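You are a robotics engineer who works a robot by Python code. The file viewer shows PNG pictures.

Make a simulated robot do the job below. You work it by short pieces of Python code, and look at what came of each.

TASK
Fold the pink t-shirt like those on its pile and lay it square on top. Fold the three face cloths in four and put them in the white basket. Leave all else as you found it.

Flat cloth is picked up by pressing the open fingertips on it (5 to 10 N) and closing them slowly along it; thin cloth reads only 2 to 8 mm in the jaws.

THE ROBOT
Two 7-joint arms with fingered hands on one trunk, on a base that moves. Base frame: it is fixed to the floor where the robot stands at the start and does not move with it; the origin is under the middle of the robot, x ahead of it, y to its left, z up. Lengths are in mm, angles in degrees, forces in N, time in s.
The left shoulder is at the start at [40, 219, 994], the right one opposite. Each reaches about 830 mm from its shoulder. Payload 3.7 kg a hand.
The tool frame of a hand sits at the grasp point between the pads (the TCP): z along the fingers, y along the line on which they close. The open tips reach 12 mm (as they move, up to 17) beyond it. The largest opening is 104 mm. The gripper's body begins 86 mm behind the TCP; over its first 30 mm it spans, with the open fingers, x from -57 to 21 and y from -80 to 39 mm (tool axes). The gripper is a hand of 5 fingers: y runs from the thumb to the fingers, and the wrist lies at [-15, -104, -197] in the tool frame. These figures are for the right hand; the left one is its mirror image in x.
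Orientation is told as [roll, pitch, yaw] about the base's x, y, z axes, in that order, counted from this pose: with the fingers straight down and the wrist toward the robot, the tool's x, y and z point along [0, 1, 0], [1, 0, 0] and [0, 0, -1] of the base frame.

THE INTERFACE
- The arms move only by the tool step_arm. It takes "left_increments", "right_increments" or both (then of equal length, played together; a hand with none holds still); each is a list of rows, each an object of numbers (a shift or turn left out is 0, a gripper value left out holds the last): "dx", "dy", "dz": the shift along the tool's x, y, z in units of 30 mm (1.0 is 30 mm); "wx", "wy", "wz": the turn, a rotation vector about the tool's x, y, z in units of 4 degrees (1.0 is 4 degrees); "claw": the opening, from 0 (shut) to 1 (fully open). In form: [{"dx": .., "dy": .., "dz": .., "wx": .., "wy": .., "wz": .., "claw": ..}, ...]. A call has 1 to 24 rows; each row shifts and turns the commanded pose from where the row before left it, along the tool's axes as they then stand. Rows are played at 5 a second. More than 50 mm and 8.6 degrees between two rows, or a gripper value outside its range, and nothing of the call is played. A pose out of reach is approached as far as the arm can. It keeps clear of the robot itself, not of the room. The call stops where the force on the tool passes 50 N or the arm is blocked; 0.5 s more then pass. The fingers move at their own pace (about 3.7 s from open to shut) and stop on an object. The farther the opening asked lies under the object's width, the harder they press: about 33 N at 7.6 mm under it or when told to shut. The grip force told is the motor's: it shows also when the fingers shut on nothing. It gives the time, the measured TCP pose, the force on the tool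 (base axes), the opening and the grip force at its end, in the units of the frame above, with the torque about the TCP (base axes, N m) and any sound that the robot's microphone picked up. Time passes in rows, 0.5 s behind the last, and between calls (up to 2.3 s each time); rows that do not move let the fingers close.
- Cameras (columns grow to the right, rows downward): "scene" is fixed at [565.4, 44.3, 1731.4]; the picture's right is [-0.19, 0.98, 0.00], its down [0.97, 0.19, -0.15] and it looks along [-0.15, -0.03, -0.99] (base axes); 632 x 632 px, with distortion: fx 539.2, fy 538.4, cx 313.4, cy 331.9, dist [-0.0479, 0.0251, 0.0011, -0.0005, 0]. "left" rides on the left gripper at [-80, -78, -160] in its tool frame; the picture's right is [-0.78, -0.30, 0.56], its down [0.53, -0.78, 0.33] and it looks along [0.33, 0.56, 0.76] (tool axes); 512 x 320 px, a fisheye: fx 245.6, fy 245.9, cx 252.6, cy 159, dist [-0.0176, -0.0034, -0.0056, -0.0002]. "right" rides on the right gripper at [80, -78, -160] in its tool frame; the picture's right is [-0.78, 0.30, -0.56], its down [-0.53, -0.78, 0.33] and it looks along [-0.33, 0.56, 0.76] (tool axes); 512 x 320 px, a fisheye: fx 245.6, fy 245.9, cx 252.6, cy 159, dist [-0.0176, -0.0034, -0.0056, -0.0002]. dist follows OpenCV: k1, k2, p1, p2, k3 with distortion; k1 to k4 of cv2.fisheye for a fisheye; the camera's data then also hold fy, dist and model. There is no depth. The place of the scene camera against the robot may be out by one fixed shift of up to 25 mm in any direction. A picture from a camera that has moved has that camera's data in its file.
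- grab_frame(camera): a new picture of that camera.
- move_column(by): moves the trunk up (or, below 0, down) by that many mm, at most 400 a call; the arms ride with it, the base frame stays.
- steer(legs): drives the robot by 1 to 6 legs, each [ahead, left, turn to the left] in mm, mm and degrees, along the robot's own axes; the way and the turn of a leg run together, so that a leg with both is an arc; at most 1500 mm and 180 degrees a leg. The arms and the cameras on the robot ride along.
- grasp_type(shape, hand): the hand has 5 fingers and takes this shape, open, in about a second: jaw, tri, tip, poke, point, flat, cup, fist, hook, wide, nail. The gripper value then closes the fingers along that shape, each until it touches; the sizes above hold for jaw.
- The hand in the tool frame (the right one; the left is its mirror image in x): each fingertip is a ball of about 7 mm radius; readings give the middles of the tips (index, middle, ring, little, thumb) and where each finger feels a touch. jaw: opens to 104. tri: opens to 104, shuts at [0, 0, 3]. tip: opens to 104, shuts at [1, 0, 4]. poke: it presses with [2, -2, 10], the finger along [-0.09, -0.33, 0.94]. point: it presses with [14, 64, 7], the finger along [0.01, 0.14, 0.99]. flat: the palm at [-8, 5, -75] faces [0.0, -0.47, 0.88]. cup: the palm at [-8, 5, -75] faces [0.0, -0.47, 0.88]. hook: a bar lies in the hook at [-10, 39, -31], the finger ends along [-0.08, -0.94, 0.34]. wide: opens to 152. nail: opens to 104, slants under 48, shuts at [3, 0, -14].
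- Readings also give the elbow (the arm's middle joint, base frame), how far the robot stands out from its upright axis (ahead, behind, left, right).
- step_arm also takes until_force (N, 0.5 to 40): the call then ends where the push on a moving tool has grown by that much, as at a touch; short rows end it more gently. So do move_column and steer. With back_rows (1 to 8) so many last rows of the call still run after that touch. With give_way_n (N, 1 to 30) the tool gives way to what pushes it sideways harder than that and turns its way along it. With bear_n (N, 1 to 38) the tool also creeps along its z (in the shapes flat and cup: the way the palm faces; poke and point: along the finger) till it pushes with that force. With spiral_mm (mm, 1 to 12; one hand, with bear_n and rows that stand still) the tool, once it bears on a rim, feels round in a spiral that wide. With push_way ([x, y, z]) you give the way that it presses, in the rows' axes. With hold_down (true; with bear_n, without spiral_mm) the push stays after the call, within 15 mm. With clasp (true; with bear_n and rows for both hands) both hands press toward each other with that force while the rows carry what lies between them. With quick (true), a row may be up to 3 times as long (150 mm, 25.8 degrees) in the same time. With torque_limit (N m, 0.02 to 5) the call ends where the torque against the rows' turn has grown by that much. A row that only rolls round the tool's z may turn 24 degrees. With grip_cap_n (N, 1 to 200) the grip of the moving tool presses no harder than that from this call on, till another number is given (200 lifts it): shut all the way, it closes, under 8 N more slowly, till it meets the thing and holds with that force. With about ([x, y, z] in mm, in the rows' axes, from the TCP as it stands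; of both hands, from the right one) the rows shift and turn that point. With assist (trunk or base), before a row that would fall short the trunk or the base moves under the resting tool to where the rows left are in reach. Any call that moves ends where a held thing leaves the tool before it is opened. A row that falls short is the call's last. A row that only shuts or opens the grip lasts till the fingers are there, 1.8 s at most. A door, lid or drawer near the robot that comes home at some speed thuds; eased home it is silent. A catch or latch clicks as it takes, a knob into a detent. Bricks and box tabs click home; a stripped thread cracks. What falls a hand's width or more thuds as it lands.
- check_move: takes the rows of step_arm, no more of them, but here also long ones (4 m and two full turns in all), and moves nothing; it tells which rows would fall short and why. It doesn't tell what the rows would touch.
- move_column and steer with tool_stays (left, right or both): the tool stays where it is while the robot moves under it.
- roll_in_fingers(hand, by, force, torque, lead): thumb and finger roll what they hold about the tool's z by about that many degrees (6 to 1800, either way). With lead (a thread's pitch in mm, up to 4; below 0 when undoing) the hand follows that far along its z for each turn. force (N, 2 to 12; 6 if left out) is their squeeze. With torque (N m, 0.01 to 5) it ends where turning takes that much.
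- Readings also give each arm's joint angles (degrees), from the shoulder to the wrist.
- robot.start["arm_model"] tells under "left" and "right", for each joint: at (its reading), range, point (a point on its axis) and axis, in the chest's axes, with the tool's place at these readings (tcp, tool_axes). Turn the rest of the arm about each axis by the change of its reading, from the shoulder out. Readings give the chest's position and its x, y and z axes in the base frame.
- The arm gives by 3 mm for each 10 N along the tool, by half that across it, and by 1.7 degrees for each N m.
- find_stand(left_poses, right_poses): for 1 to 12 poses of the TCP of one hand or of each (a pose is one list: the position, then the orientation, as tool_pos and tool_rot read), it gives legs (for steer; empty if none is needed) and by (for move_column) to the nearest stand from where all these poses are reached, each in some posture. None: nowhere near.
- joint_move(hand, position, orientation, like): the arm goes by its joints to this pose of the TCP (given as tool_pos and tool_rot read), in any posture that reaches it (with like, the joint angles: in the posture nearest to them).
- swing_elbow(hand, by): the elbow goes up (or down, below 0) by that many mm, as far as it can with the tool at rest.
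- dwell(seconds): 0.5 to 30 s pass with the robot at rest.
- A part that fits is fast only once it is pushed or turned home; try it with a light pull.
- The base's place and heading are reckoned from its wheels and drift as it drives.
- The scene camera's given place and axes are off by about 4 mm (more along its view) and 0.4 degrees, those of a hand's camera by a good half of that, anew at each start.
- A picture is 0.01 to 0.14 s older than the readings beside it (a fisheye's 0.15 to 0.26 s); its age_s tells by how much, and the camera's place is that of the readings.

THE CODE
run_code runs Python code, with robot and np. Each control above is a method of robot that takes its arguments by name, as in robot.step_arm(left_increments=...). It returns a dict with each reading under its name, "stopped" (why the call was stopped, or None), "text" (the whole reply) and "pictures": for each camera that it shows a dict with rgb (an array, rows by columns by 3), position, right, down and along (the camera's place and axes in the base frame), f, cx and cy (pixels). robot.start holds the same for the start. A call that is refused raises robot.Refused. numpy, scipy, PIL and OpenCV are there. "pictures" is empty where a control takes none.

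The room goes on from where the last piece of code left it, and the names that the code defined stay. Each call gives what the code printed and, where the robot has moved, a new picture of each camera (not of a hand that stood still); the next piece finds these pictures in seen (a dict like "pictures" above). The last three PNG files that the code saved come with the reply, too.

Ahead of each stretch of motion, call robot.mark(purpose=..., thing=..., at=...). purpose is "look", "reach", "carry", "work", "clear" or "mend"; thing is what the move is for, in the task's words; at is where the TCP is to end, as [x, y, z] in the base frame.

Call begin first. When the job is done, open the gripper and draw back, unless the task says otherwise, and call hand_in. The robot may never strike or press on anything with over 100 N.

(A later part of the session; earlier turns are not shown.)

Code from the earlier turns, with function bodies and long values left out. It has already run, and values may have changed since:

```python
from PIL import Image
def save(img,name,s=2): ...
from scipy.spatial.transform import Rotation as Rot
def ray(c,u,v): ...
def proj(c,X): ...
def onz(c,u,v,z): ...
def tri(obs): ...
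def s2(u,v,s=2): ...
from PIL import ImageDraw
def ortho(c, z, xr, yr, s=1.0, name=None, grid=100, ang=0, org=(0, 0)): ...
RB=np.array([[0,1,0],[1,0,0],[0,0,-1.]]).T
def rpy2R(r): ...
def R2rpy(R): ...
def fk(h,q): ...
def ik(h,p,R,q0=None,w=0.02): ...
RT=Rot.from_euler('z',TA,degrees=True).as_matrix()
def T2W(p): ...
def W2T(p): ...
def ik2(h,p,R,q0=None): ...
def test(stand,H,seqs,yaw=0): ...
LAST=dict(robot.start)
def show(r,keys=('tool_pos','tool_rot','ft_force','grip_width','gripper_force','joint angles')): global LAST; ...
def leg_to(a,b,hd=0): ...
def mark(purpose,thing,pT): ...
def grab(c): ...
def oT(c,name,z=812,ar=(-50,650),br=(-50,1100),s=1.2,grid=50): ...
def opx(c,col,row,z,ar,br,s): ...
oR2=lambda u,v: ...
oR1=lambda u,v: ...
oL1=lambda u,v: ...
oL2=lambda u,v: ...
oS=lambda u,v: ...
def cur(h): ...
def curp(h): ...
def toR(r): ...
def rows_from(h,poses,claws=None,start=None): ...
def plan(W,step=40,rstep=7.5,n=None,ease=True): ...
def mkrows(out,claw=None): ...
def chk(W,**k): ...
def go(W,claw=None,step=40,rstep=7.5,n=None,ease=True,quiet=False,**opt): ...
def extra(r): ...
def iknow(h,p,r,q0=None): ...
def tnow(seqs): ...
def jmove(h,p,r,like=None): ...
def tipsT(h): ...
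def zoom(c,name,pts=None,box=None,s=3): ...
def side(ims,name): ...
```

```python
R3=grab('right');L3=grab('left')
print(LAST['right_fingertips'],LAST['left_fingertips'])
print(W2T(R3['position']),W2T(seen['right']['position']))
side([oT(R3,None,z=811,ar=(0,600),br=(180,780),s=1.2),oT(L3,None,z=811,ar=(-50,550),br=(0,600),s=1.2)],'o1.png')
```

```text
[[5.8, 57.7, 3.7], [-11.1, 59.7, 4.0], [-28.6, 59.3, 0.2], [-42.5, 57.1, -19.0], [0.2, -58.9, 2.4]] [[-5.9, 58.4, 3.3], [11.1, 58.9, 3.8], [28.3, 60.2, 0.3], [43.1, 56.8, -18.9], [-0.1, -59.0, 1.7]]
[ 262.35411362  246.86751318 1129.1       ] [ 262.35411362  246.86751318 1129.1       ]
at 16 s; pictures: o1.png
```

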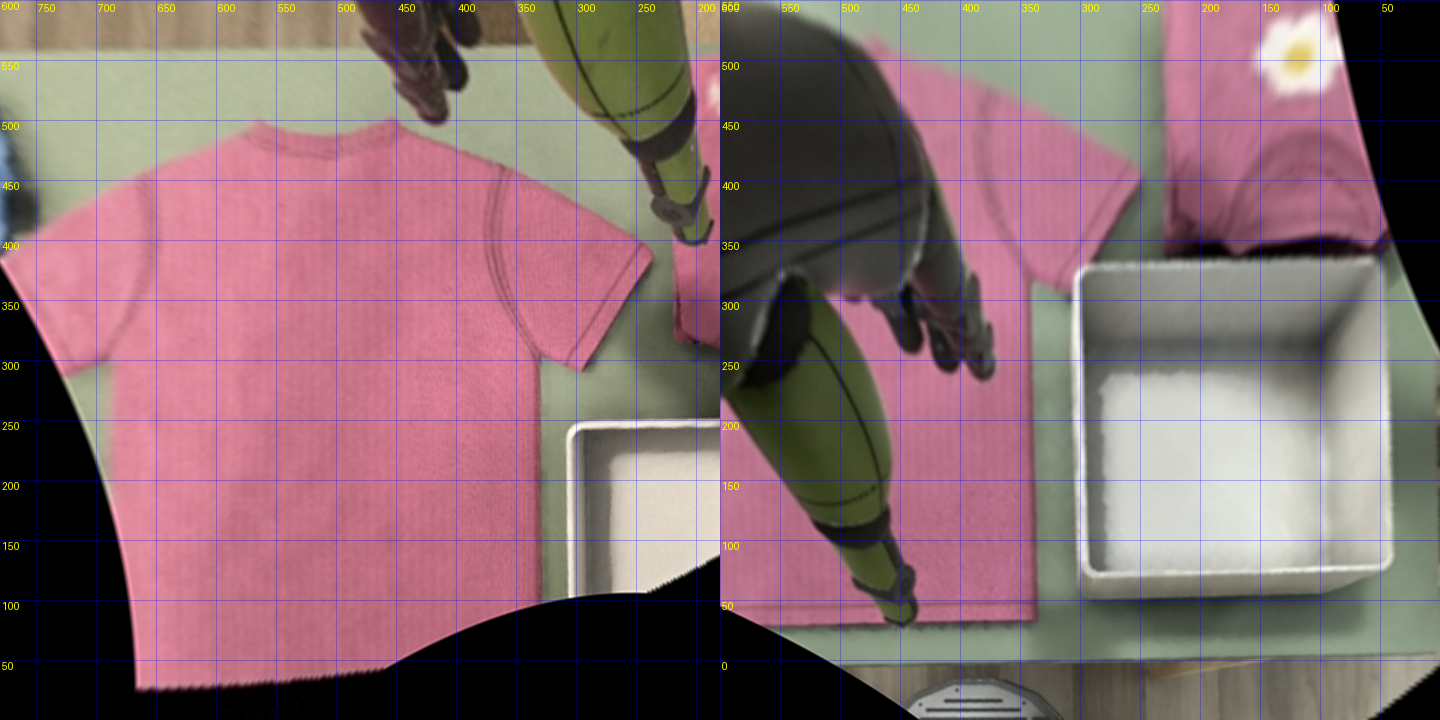

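```python
mark('reach','pink t-shirt (right sleeve and hem corner)',[362,267,825])
r=go({'right':[([362,268,856],[0,0,62])],'left':[([66,351,856],[0,0,-8])]},claw=40,n=11)
print(LAST['right_fingertips'],LAST['left_fingertips'])
def look(z=811,s=3.2,half=110,name='o1.png',hands=('left','right')):
    ims=[]
    for h in hands:
        c=grab(h); p,R=cur(h); globals()['C'+h[0].upper()]=c
        ar=(p[0]-half,p[0]+half); br=(p[1]-half,p[1]+half)
        im=oT(c,None,z=z,ar=ar,br=br,s=s,grid=20); d=ImageDraw.Draw(im)
        for t in list(tipsT(h)[[0,1,2,4]])+[p]:
            u=(br[1]-t[1])*s; v=(ar[1]-t[0])*s; d.ellipse([u-4,v-4,u+4,v+4],outline=(0,255,255))
        ims.append(im)
    side(ims,name)
look()
```

```text
t 19.1 stopped: None
  left T [ 65.9 351.7 856.2] [ 0.3 -0.2 -8. ] F [ 0.1 -0.1 -0.1] w 41.2 g 0.1 q [  69.  -13.  -97.  103.   33. -104.  104.]
  right T [361.9 268.9 857.1] [ 0.  0. 62.] F [-0.1  0.1  0.1] w 40.7 g 0.0 q [ 68.  38. -66.  56. 100. -65. -56.]
  base T [-242.1  525.2] -0.8 H 1159.2
   >> left joints allow a turn about the tool's z of: [180.0, -30.0]
   >> right joints allow a turn about the tool's z of: [170.0, -20.0]
[[6.1, 26.3, 4.7], [-10.9, 26.7, 3.9], [-26.4, 27.7, 0.2], [-41.9, 29.7, -12.3], [-0.7, -27.6, 2.8]] [[-5.7, 26.8, 4.0], [10.7, 26.8, 3.7], [26.9, 28.7, 0.1], [41.6, 30.0, -12.3], [-0.4, -27.4, 3.4]]
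at 19 s; pictures: scene, right, left, o1.png
```

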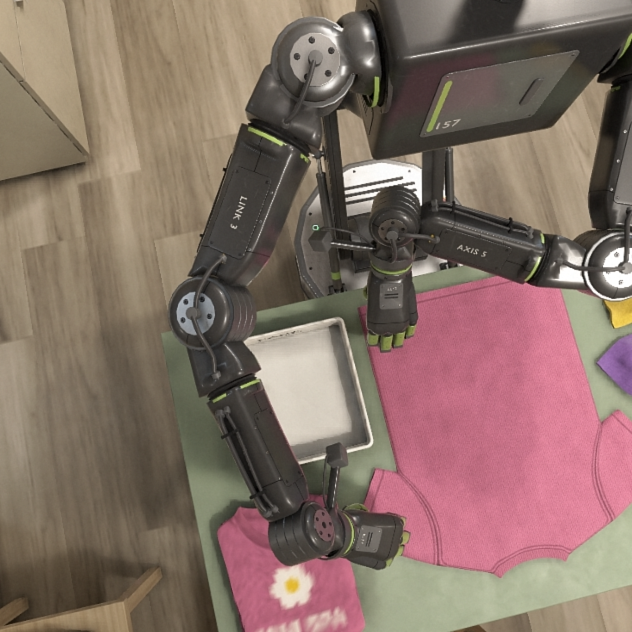

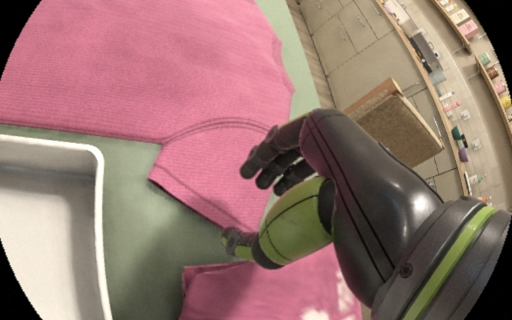

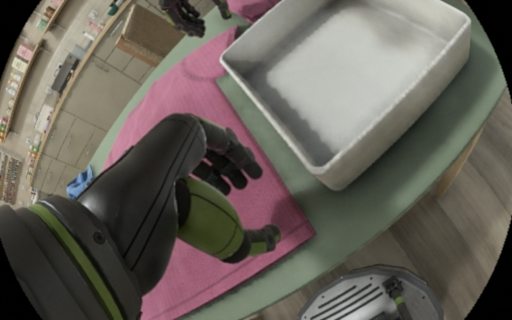

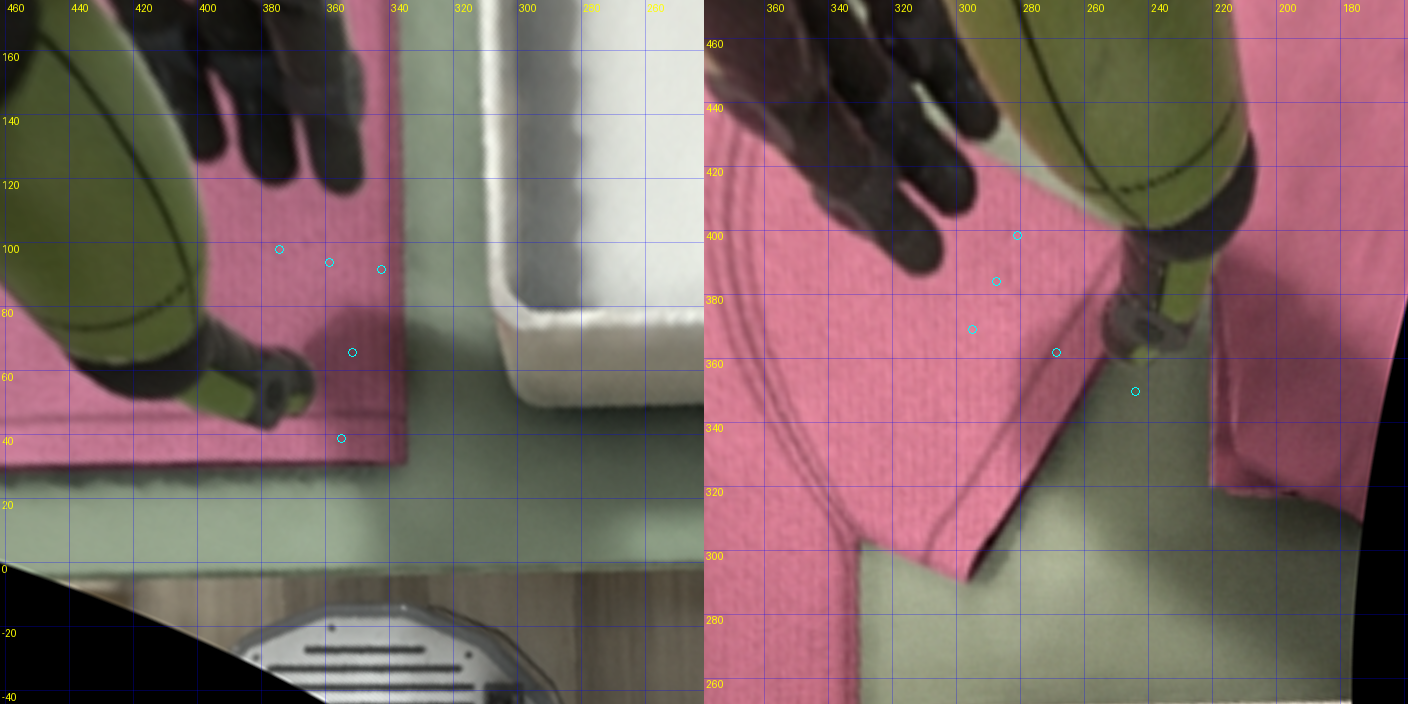

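```python
def raw(kw,**opt):
    r=robot.step_arm(**kw,**opt); show(r); extra(r); return r
r=raw(dict(left_increments=[{'dz':.25}]*3+[{}]*7,right_increments=[{'dz':.25}]*3+[{}]*7),bear_n=7)
print(r['text'])
```

```text
t 21.4 stopped: None
  left T [ 66.  351.6 810.5] [ 0.3 -0.1 -8. ] F [-0.1  0.   6.5] w 41.6 g 0.1 q [  64.  -12. -102.   99.   29.  -99.  105.]
  right T [361.7 269.2 807.9] [-0.1 -0.2 62.1] F [-0.2 -0.   3.5] w 40.6 g 0.0 q [ 64.  35. -65.  50. 100. -62. -62.]
  base T [-242.1  525.2] -0.8 H 1159.3
   >> left_mean force: [0.06, -0.16, 1.42]
   >> right_mean force: [-0.02, 0.07, 0.38]
   >> left joints allow a turn about the tool's z of: [80.0, -20.0]
   >> right joints allow a turn about the tool's z of: [160.0, -20.0]
time_s: 21.4
left_tool_pos: [397.8, 108.0, 810.5]
left_tool_rot: [0.3, -0.1, 15.7]
left_ft_force: [-0.1, 0.0, 6.5]
left_mean force: [0.06, -0.16, 1.42]
left_wrist_torque: [-0.03, 0.12, 0.01]
left_grip_width: 41.6
left_gripper_force: 0.1
left_shape: jaw
left_fingertips: [[-5.7, 26.8, 4.0], [10.7, 26.8, 3.7], [26.9, 28.7, 0.1], [41.6, 30.0, -12.3], [-0.4, -27.4, 3.4]]
left_joint angles: [64.5, -12.2, -101.7, 99.3, 28.7, -99.4, 104.6]
left_elbow: [280.9, 387.2, 1024.1]
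right_tool_pos: [701.7, 151.4, 807.9]
right_tool_rot: [-0.1, -0.2, 85.8]
right_ft_force: [-0.2, -0.1, 3.5]
right_mean force: [-0.02, 0.07, 0.38]
right_wrist_torque: [0.08, 0.01, 0.0]
right_grip_width: 40.6
right_gripper_force: 0.0
right_shape: jaw
right_fingertips: [[6.1, 26.3, 4.7], [-10.9, 26.7, 3.9], [-26.4, 27.7, 0.2], [-41.9, 29.7, -12.3], [-0.7, -27.6, 2.8]]
right_joint angles: [63.8, 34.9, -64.7, 49.7, 99.9, -62.1, -61.5]
right_elbow: [457.0, -102.1, 1047.9]
left joints allow a turn about the tool's z of: [80.0, -20.0]
right joints allow a turn about the tool's z of: [160.0, -20.0]
trunk travel left (down, up): [-396.0, 75.0]
robot x, y, heading: [45.9, 143.1, 22.9]
stands out: [680.0, 350.0, 280.0, 460.0]
chest position: [45.1, 141.3, 1159.3]
chest axes: [[0.9214, 0.3886, -0.0015], [-0.3886, 0.9214, 0.0015], [0.0019, -0.0009, 1.0]]
at 21 s; pictures: scene, right, left
```

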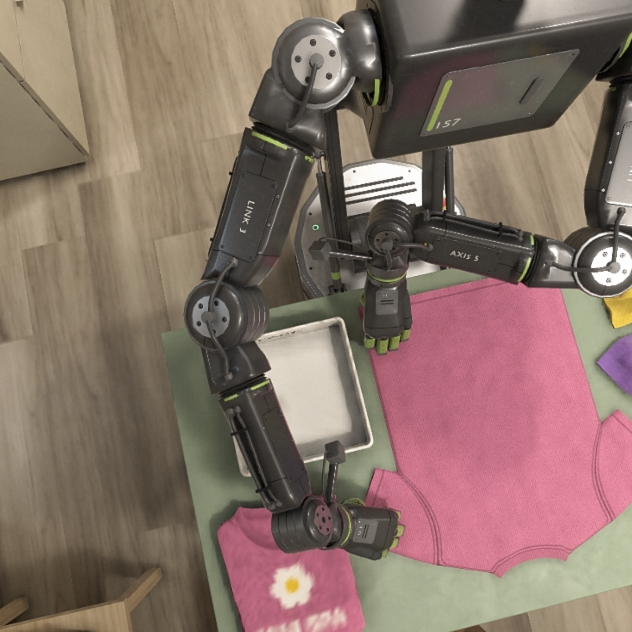

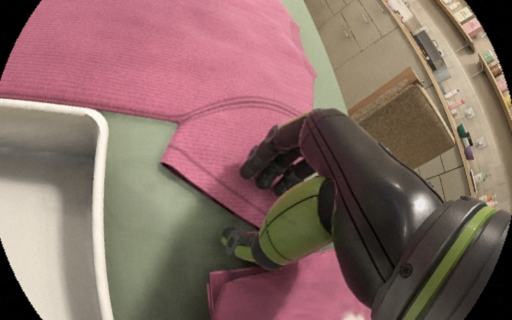

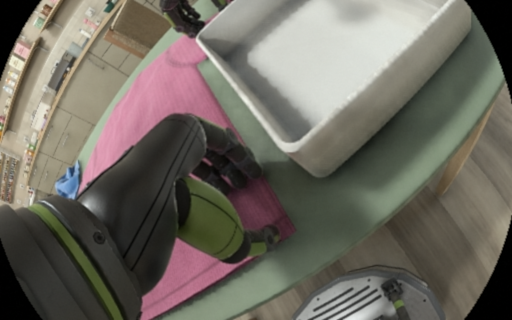

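```python
look(z=801)
```

```text
at 21 s; pictures: o1.png
```

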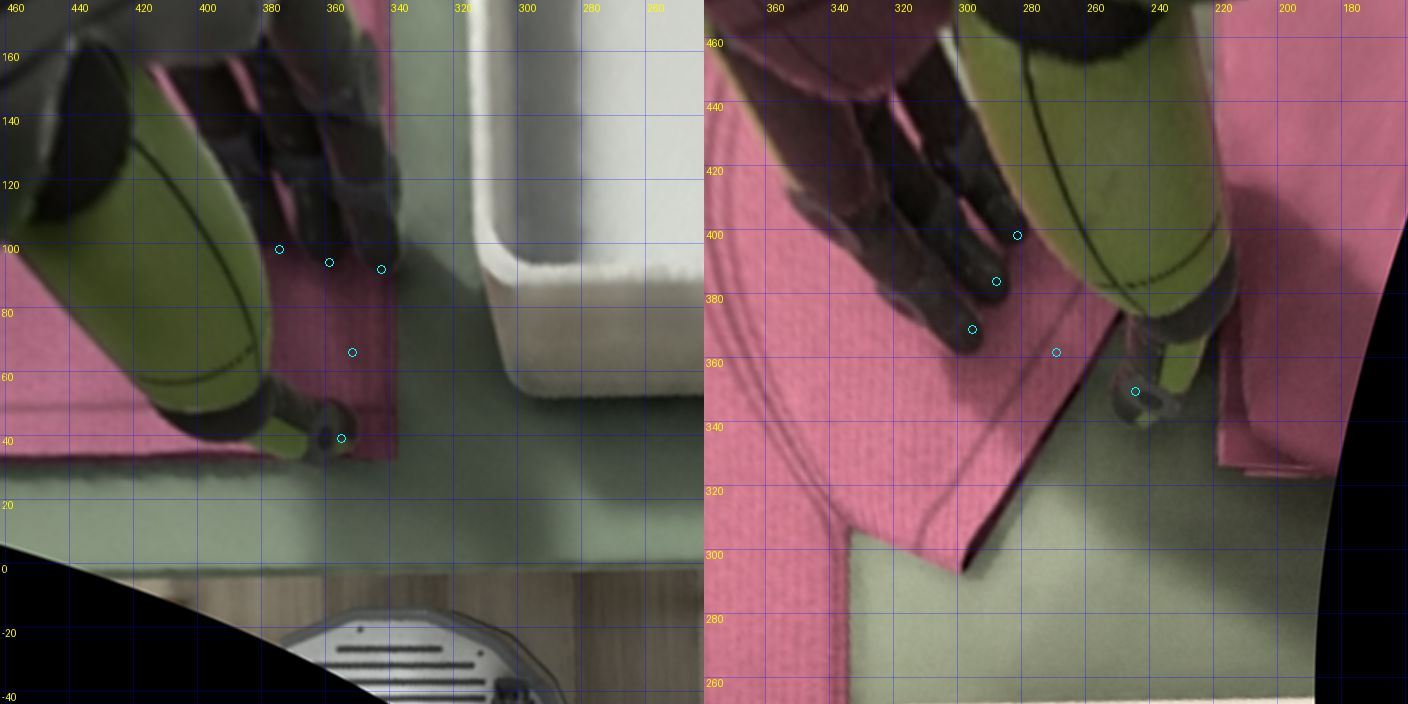

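```python
def closerows(w0,pre=2,stepw=4.5):
    ws=list(np.arange(w0-stepw,13,-stepw))
    return [{}]*pre+[{'claw':float(w/104)} for w in ws]+[{'claw':0.0}]+[{}]*1
mark('work','pink t-shirt (pinch right side)',[362,269,808])
cr=closerows(41)
r=raw(dict(left_increments=cr,right_increments=cr),bear_n=7)
print(LAST['right_fingertips'],LAST['left_fingertips'])
look(z=801)
```

```text
t 26.7 stopped: None
  left T [ 66.4 350.5 809.4] [-0.1 -0.5 -8. ] F [ 0.2 -1.   7.2] w 5.5 g 33.3 q [  64.  -12. -102.   99.   28.  -99.  105.]
  right T [363.1 268.6 809.1] [-0.4 -0.4 62. ] F [ 1.1 -0.9  7.7] w 0.0 g 32.7 q [ 64.  35. -64.  50. 100. -62. -62.]
  base T [-242.   525.2] -0.8 H 1159.3
   >> left_mean force: [0.76, 0.34, 6.74]
   >> right_mean force: [-0.34, 0.47, 7.02]
   >> left joints allow a turn about the tool's z of: [80.0, -20.0]
   >> right joints allow a turn about the tool's z of: [160.0, -20.0]
[[5.8, 12.1, 4.3], [-7.5, 6.5, 5.2], [-28.3, 2.0, -0.6], [-43.1, 5.1, -12.5], [3.2, -0.5, 3.1]] [[-3.9, 12.2, 4.0], [12.0, 11.7, 3.3], [27.8, 6.0, 0.9], [43.3, 8.6, -11.8], [2.1, 1.2, -1.4]]
at 27 s; pictures: scene, right, left, o1.png
```

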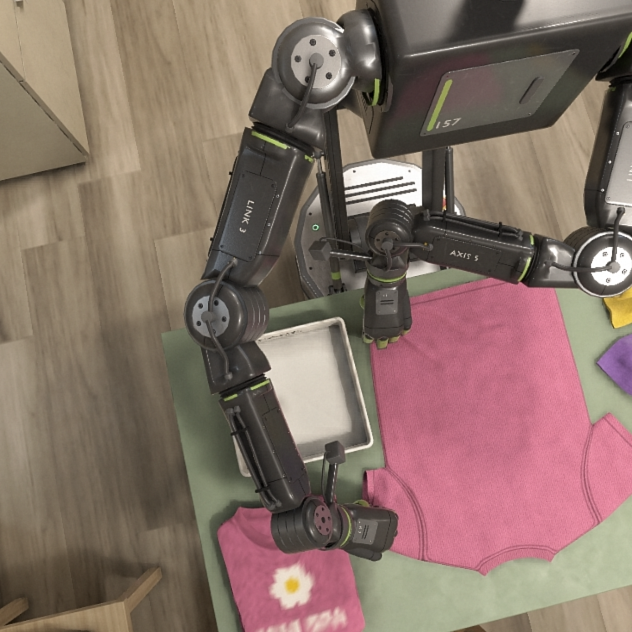

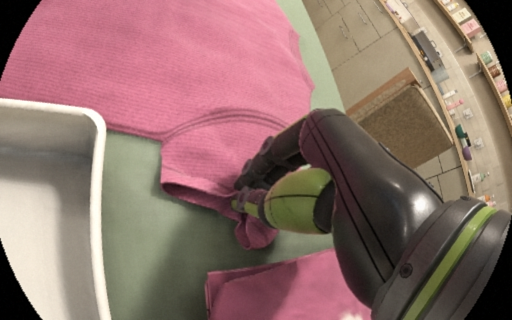

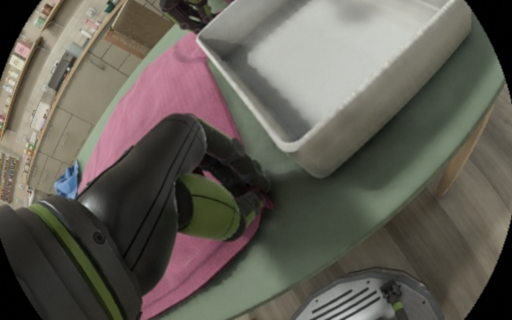

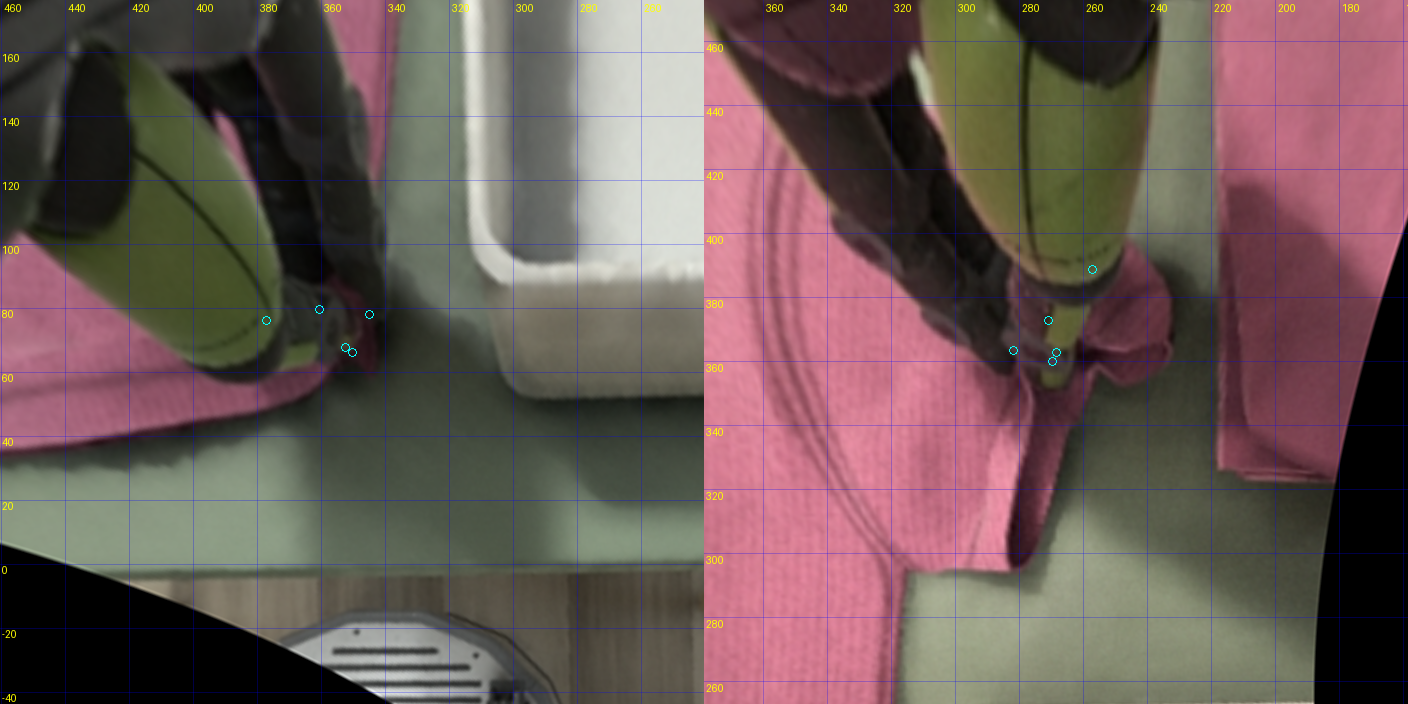

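```python
S=grab('scene')
oT(S,'o1.png',z=801,ar=(-30,600),br=(150,850),s=1.8)
zoom(CR,'c.png',None,(130,120,340,280),6)
```

```text
at 27 s; pictures: o1.png, c.png
```

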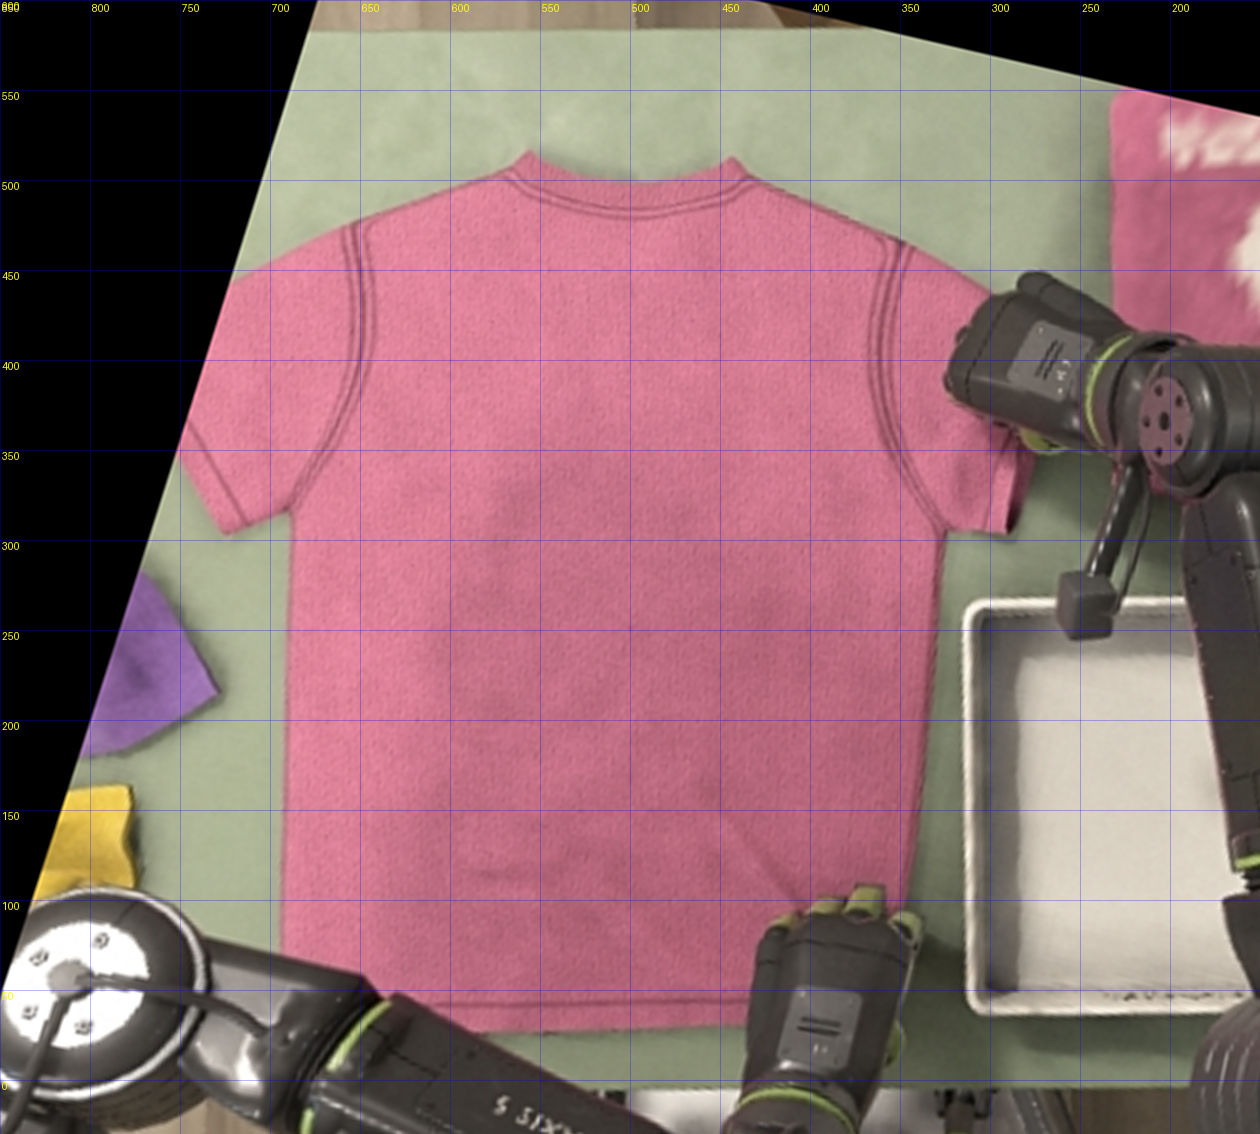

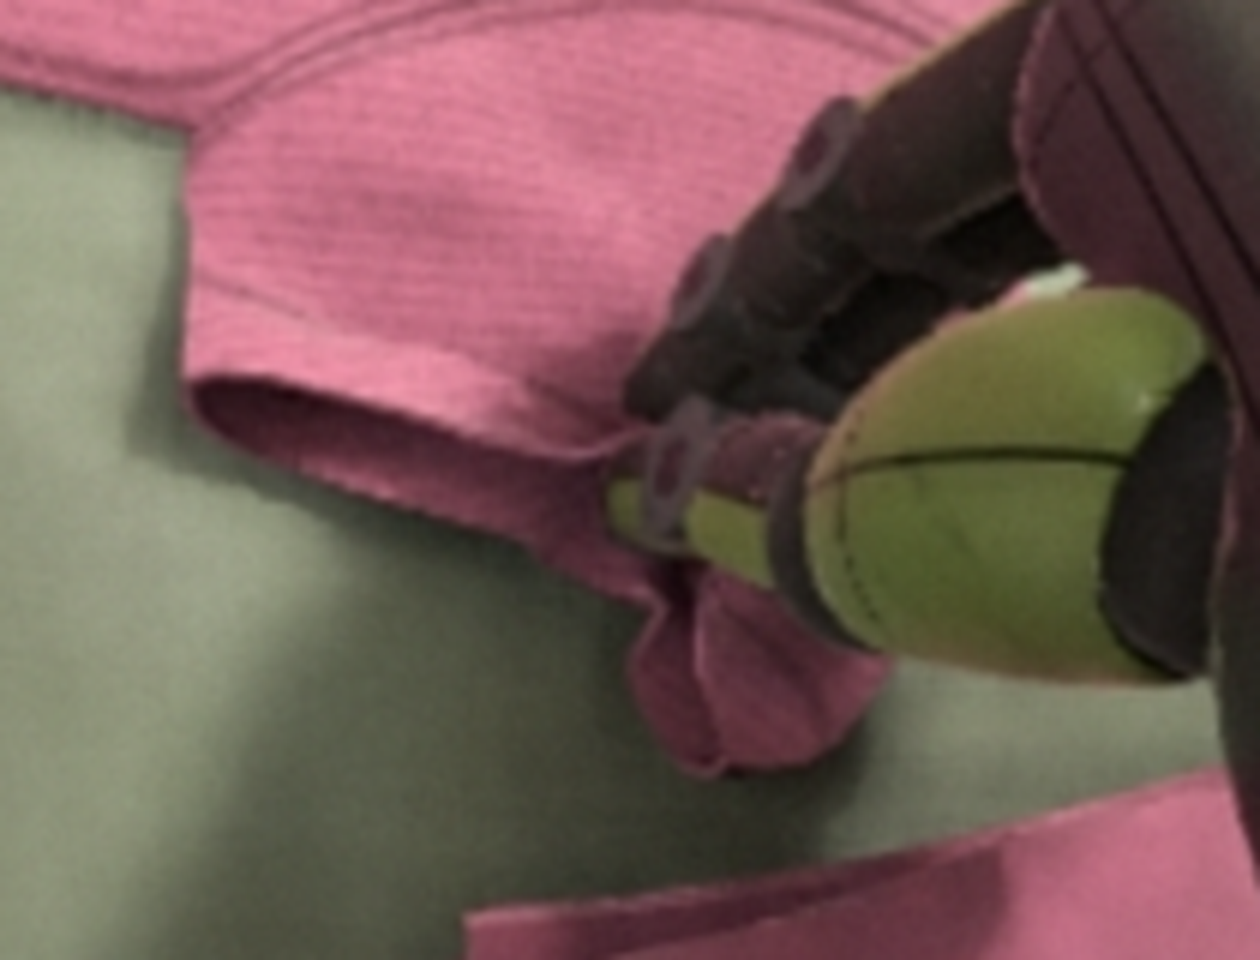

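```python
def ori(yaw,ta=0,tb=0): return (Rot.from_euler('x',ta,degrees=True)*Rot.from_euler('y',tb,degrees=True)*Rot.from_euler('z',yaw,degrees=True)).as_matrix()@RB
def arc(p0,p1,h,o0,o1,ss):
    p0=np.array(p0,float);p1=np.array(p1,float);o0=np.array(o0,float);o1=np.array(o1,float)
    return [(p0+(p1-p0)*s+np.array([0,0,h*np.sin(np.pi*s)**0.85]),ori(*(o0+(o1-o0)*s))) for s in ss]
ss=[.03,.1,.2,.35,.5,.65,.8,.9,1.0]
AR=arc([363,268.6,809],[373,538,824],108,[62,0,0],[70,-20,0],ss)
AL=arc([66.4,350.5,809.4],[70,482,830],50,[-8,0,0],[-8,-30,0],ss)
chk({'right':AR,'left':AL},step=25)
mark('work','pink t-shirt (fold right side in)',[373,538,824])
r=go({'right':AR[:5],'left':AL[:5]},step=22)
```

```text
16 rows: every row is in reach
left fingertips at the last pose, as now bent (base frame): [[363.0, 226.0, 828.0], [357.0, 242.0, 820.0], [348.0, 255.0, 813.0], [345.0, 274.0, 817.0], [350.0, 232.0, 828.0]]
right fingertips at the last pose, as now bent (base frame): [[597.0, 412.0, 810.0], [610.0, 407.0, 812.0], [630.0, 406.0, 820.0], [643.0, 414.0, 832.0], [600.0, 401.0, 815.0]]
t 29.6 stopped: None
  left T [ 68.3 416.9 867.4] [-14.6  -1.8  -7.9] F [ 0.4 -0.2 -0.2] w 4.8 g 33.0 q [ 61.   8. -92. 125.  20. -98. 105.]
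  right T [368.  404.  919.6] [-3.7  9.4 65.9] F [-0.1  0.2  0.2] w 0.0 g 32.8 q [ 79.  23. -73.  60.  87. -71. -35.]
  base T [-242.1  525.2] -0.8 H 1159.8
   >> left joints allow a turn about the tool's z of: [170.0, -60.0]
   >> right joints allow a turn about the tool's z of: [150.0, -30.0]
at 30 s; pictures: scene, right, left
```

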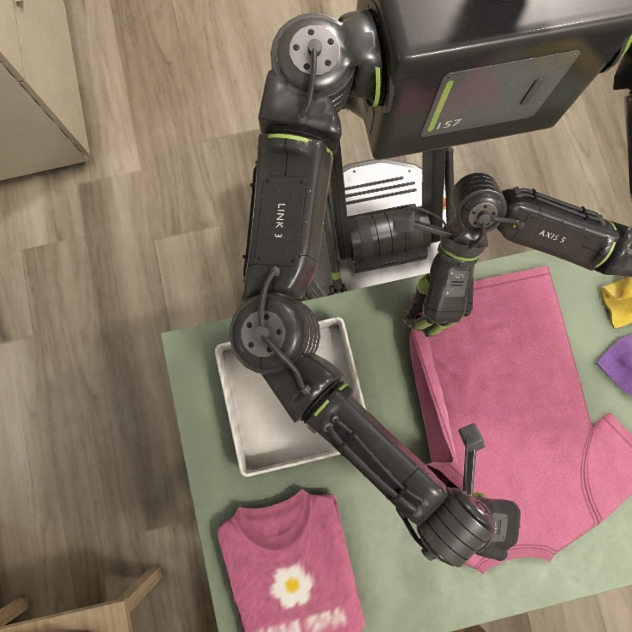

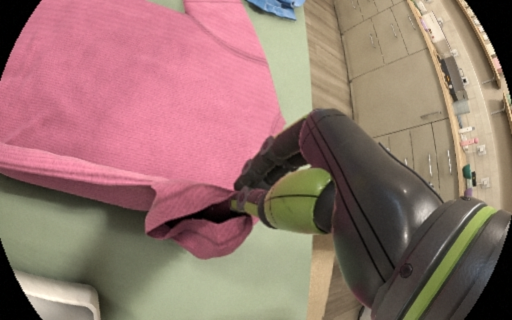

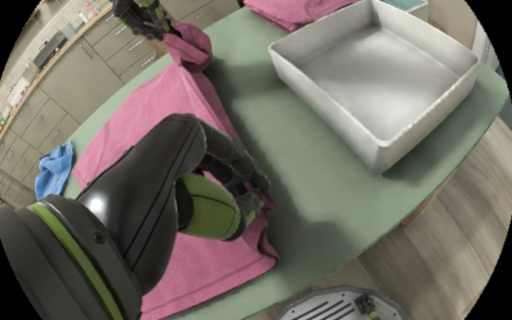

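```python
r=go({'right':AR[5:],'left':AL[5:]},step=20)
S=grab('scene');CR=grab('right');CL=grab('left')
oT(S,'o1.png',z=803,ar=(-30,600),br=(150,850),s=1.8)
side([zoom(CL,None,None,(60,0,400,320),2.2),zoom(CR,None,None,(0,0,340,320),2.2)],'c.png')
```

```text
t 33.3 stopped: None
  left T [ 69.  481.5 829.8] [-29.9  -3.8  -6.7] F [ 0.1  0.3 -0.1] w 4.7 g 33.4 q [ 52.  32. -98. 134.   2. -73. 112.]
  right T [373.4 538.2 823. ] [-7.1 18.6 68.6] F [-0.7  0.4  0.9] w 0.0 g 33.1 q [ 76.  -8. -78.  26.  78. -65. -41.]
  base T [-242.1  525.2] -0.8 H 1159.0
   >> left joints allow a turn about the tool's z of: [340.0, -80.0]
   >> right joints allow a turn about the tool's z of: [90.0, 0.0]
at 33 s; pictures: scene, right, left, o1.png, c.png
```

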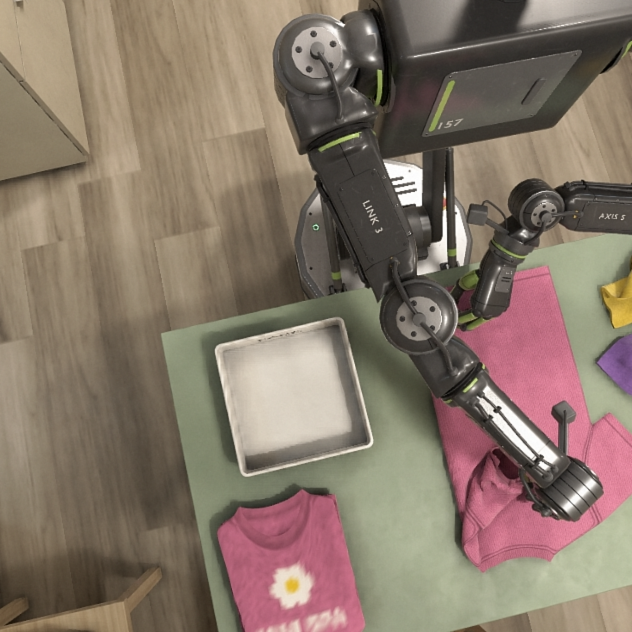

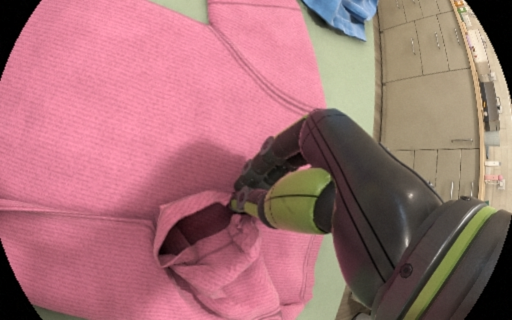

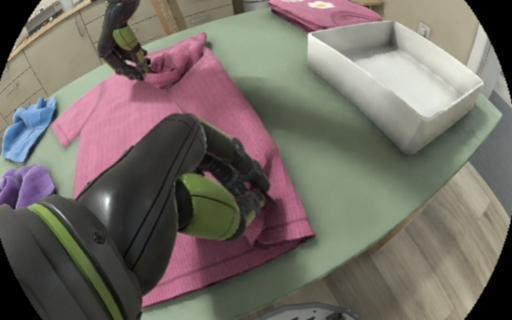

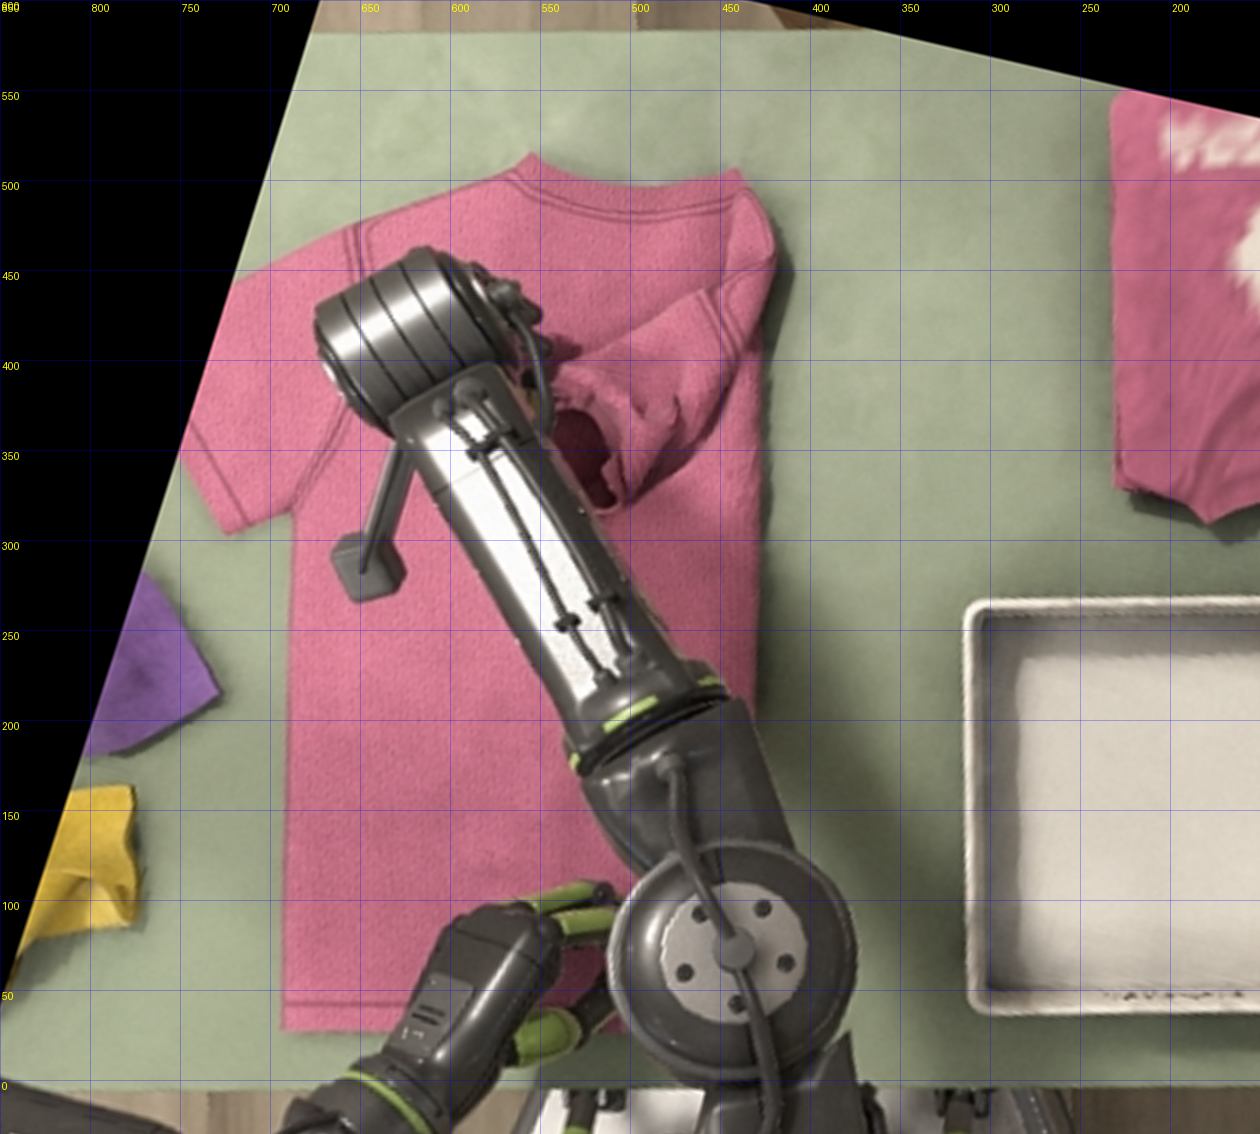

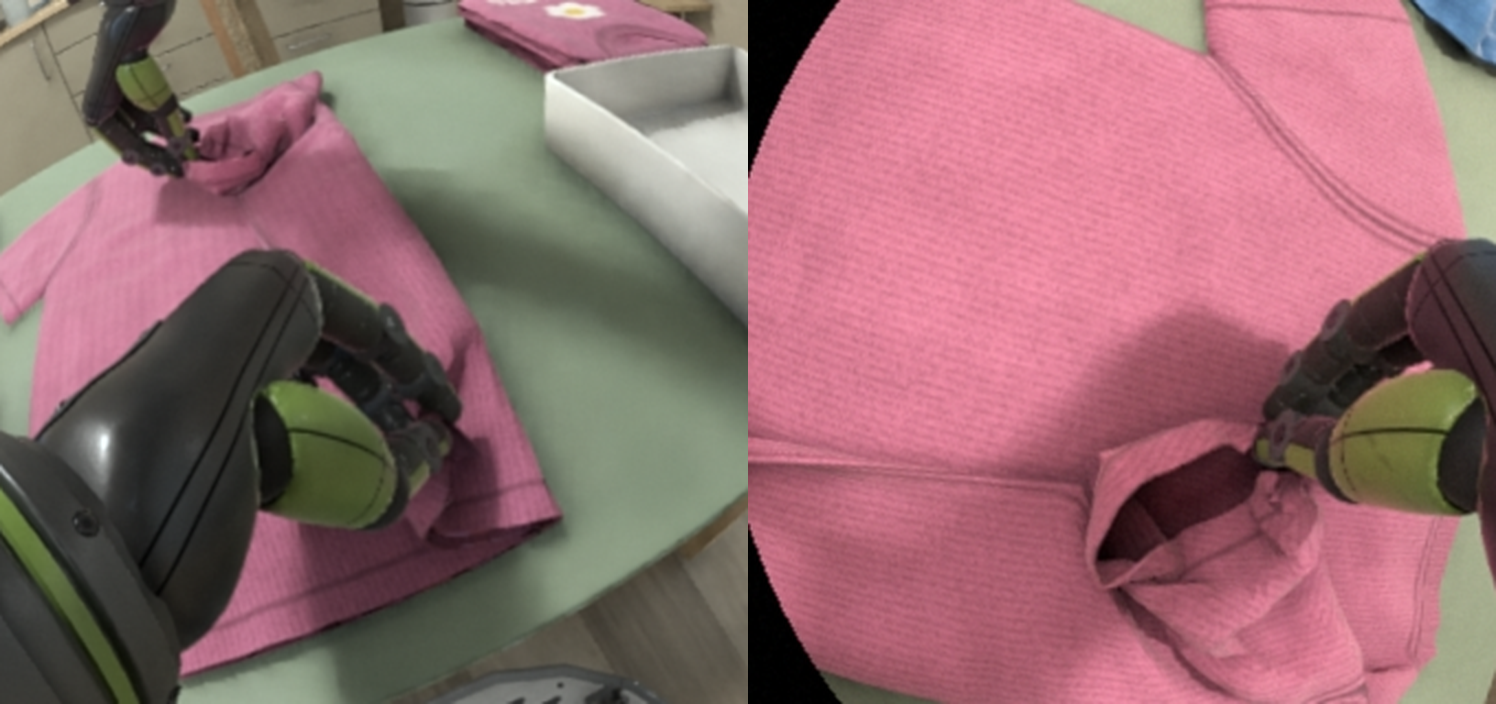

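```python
side([oT(CR,None,z=805,ar=(230,530),br=(380,640),s=2.8),oT(S,None,z=805,ar=(230,530),br=(380,640),s=2.8)],'o1.png')
side([zoom(CL,None,None,(90,10,250,130),4.5),zoom(CR,None,None,(140,170,330,320),4)],'c.png')
oT(CL,'o2.png',z=805,ar=(-10,330),br=(350,640),s=2.8)
```

```text
at 33 s; pictures: o1.png, c.png, o2.png
```

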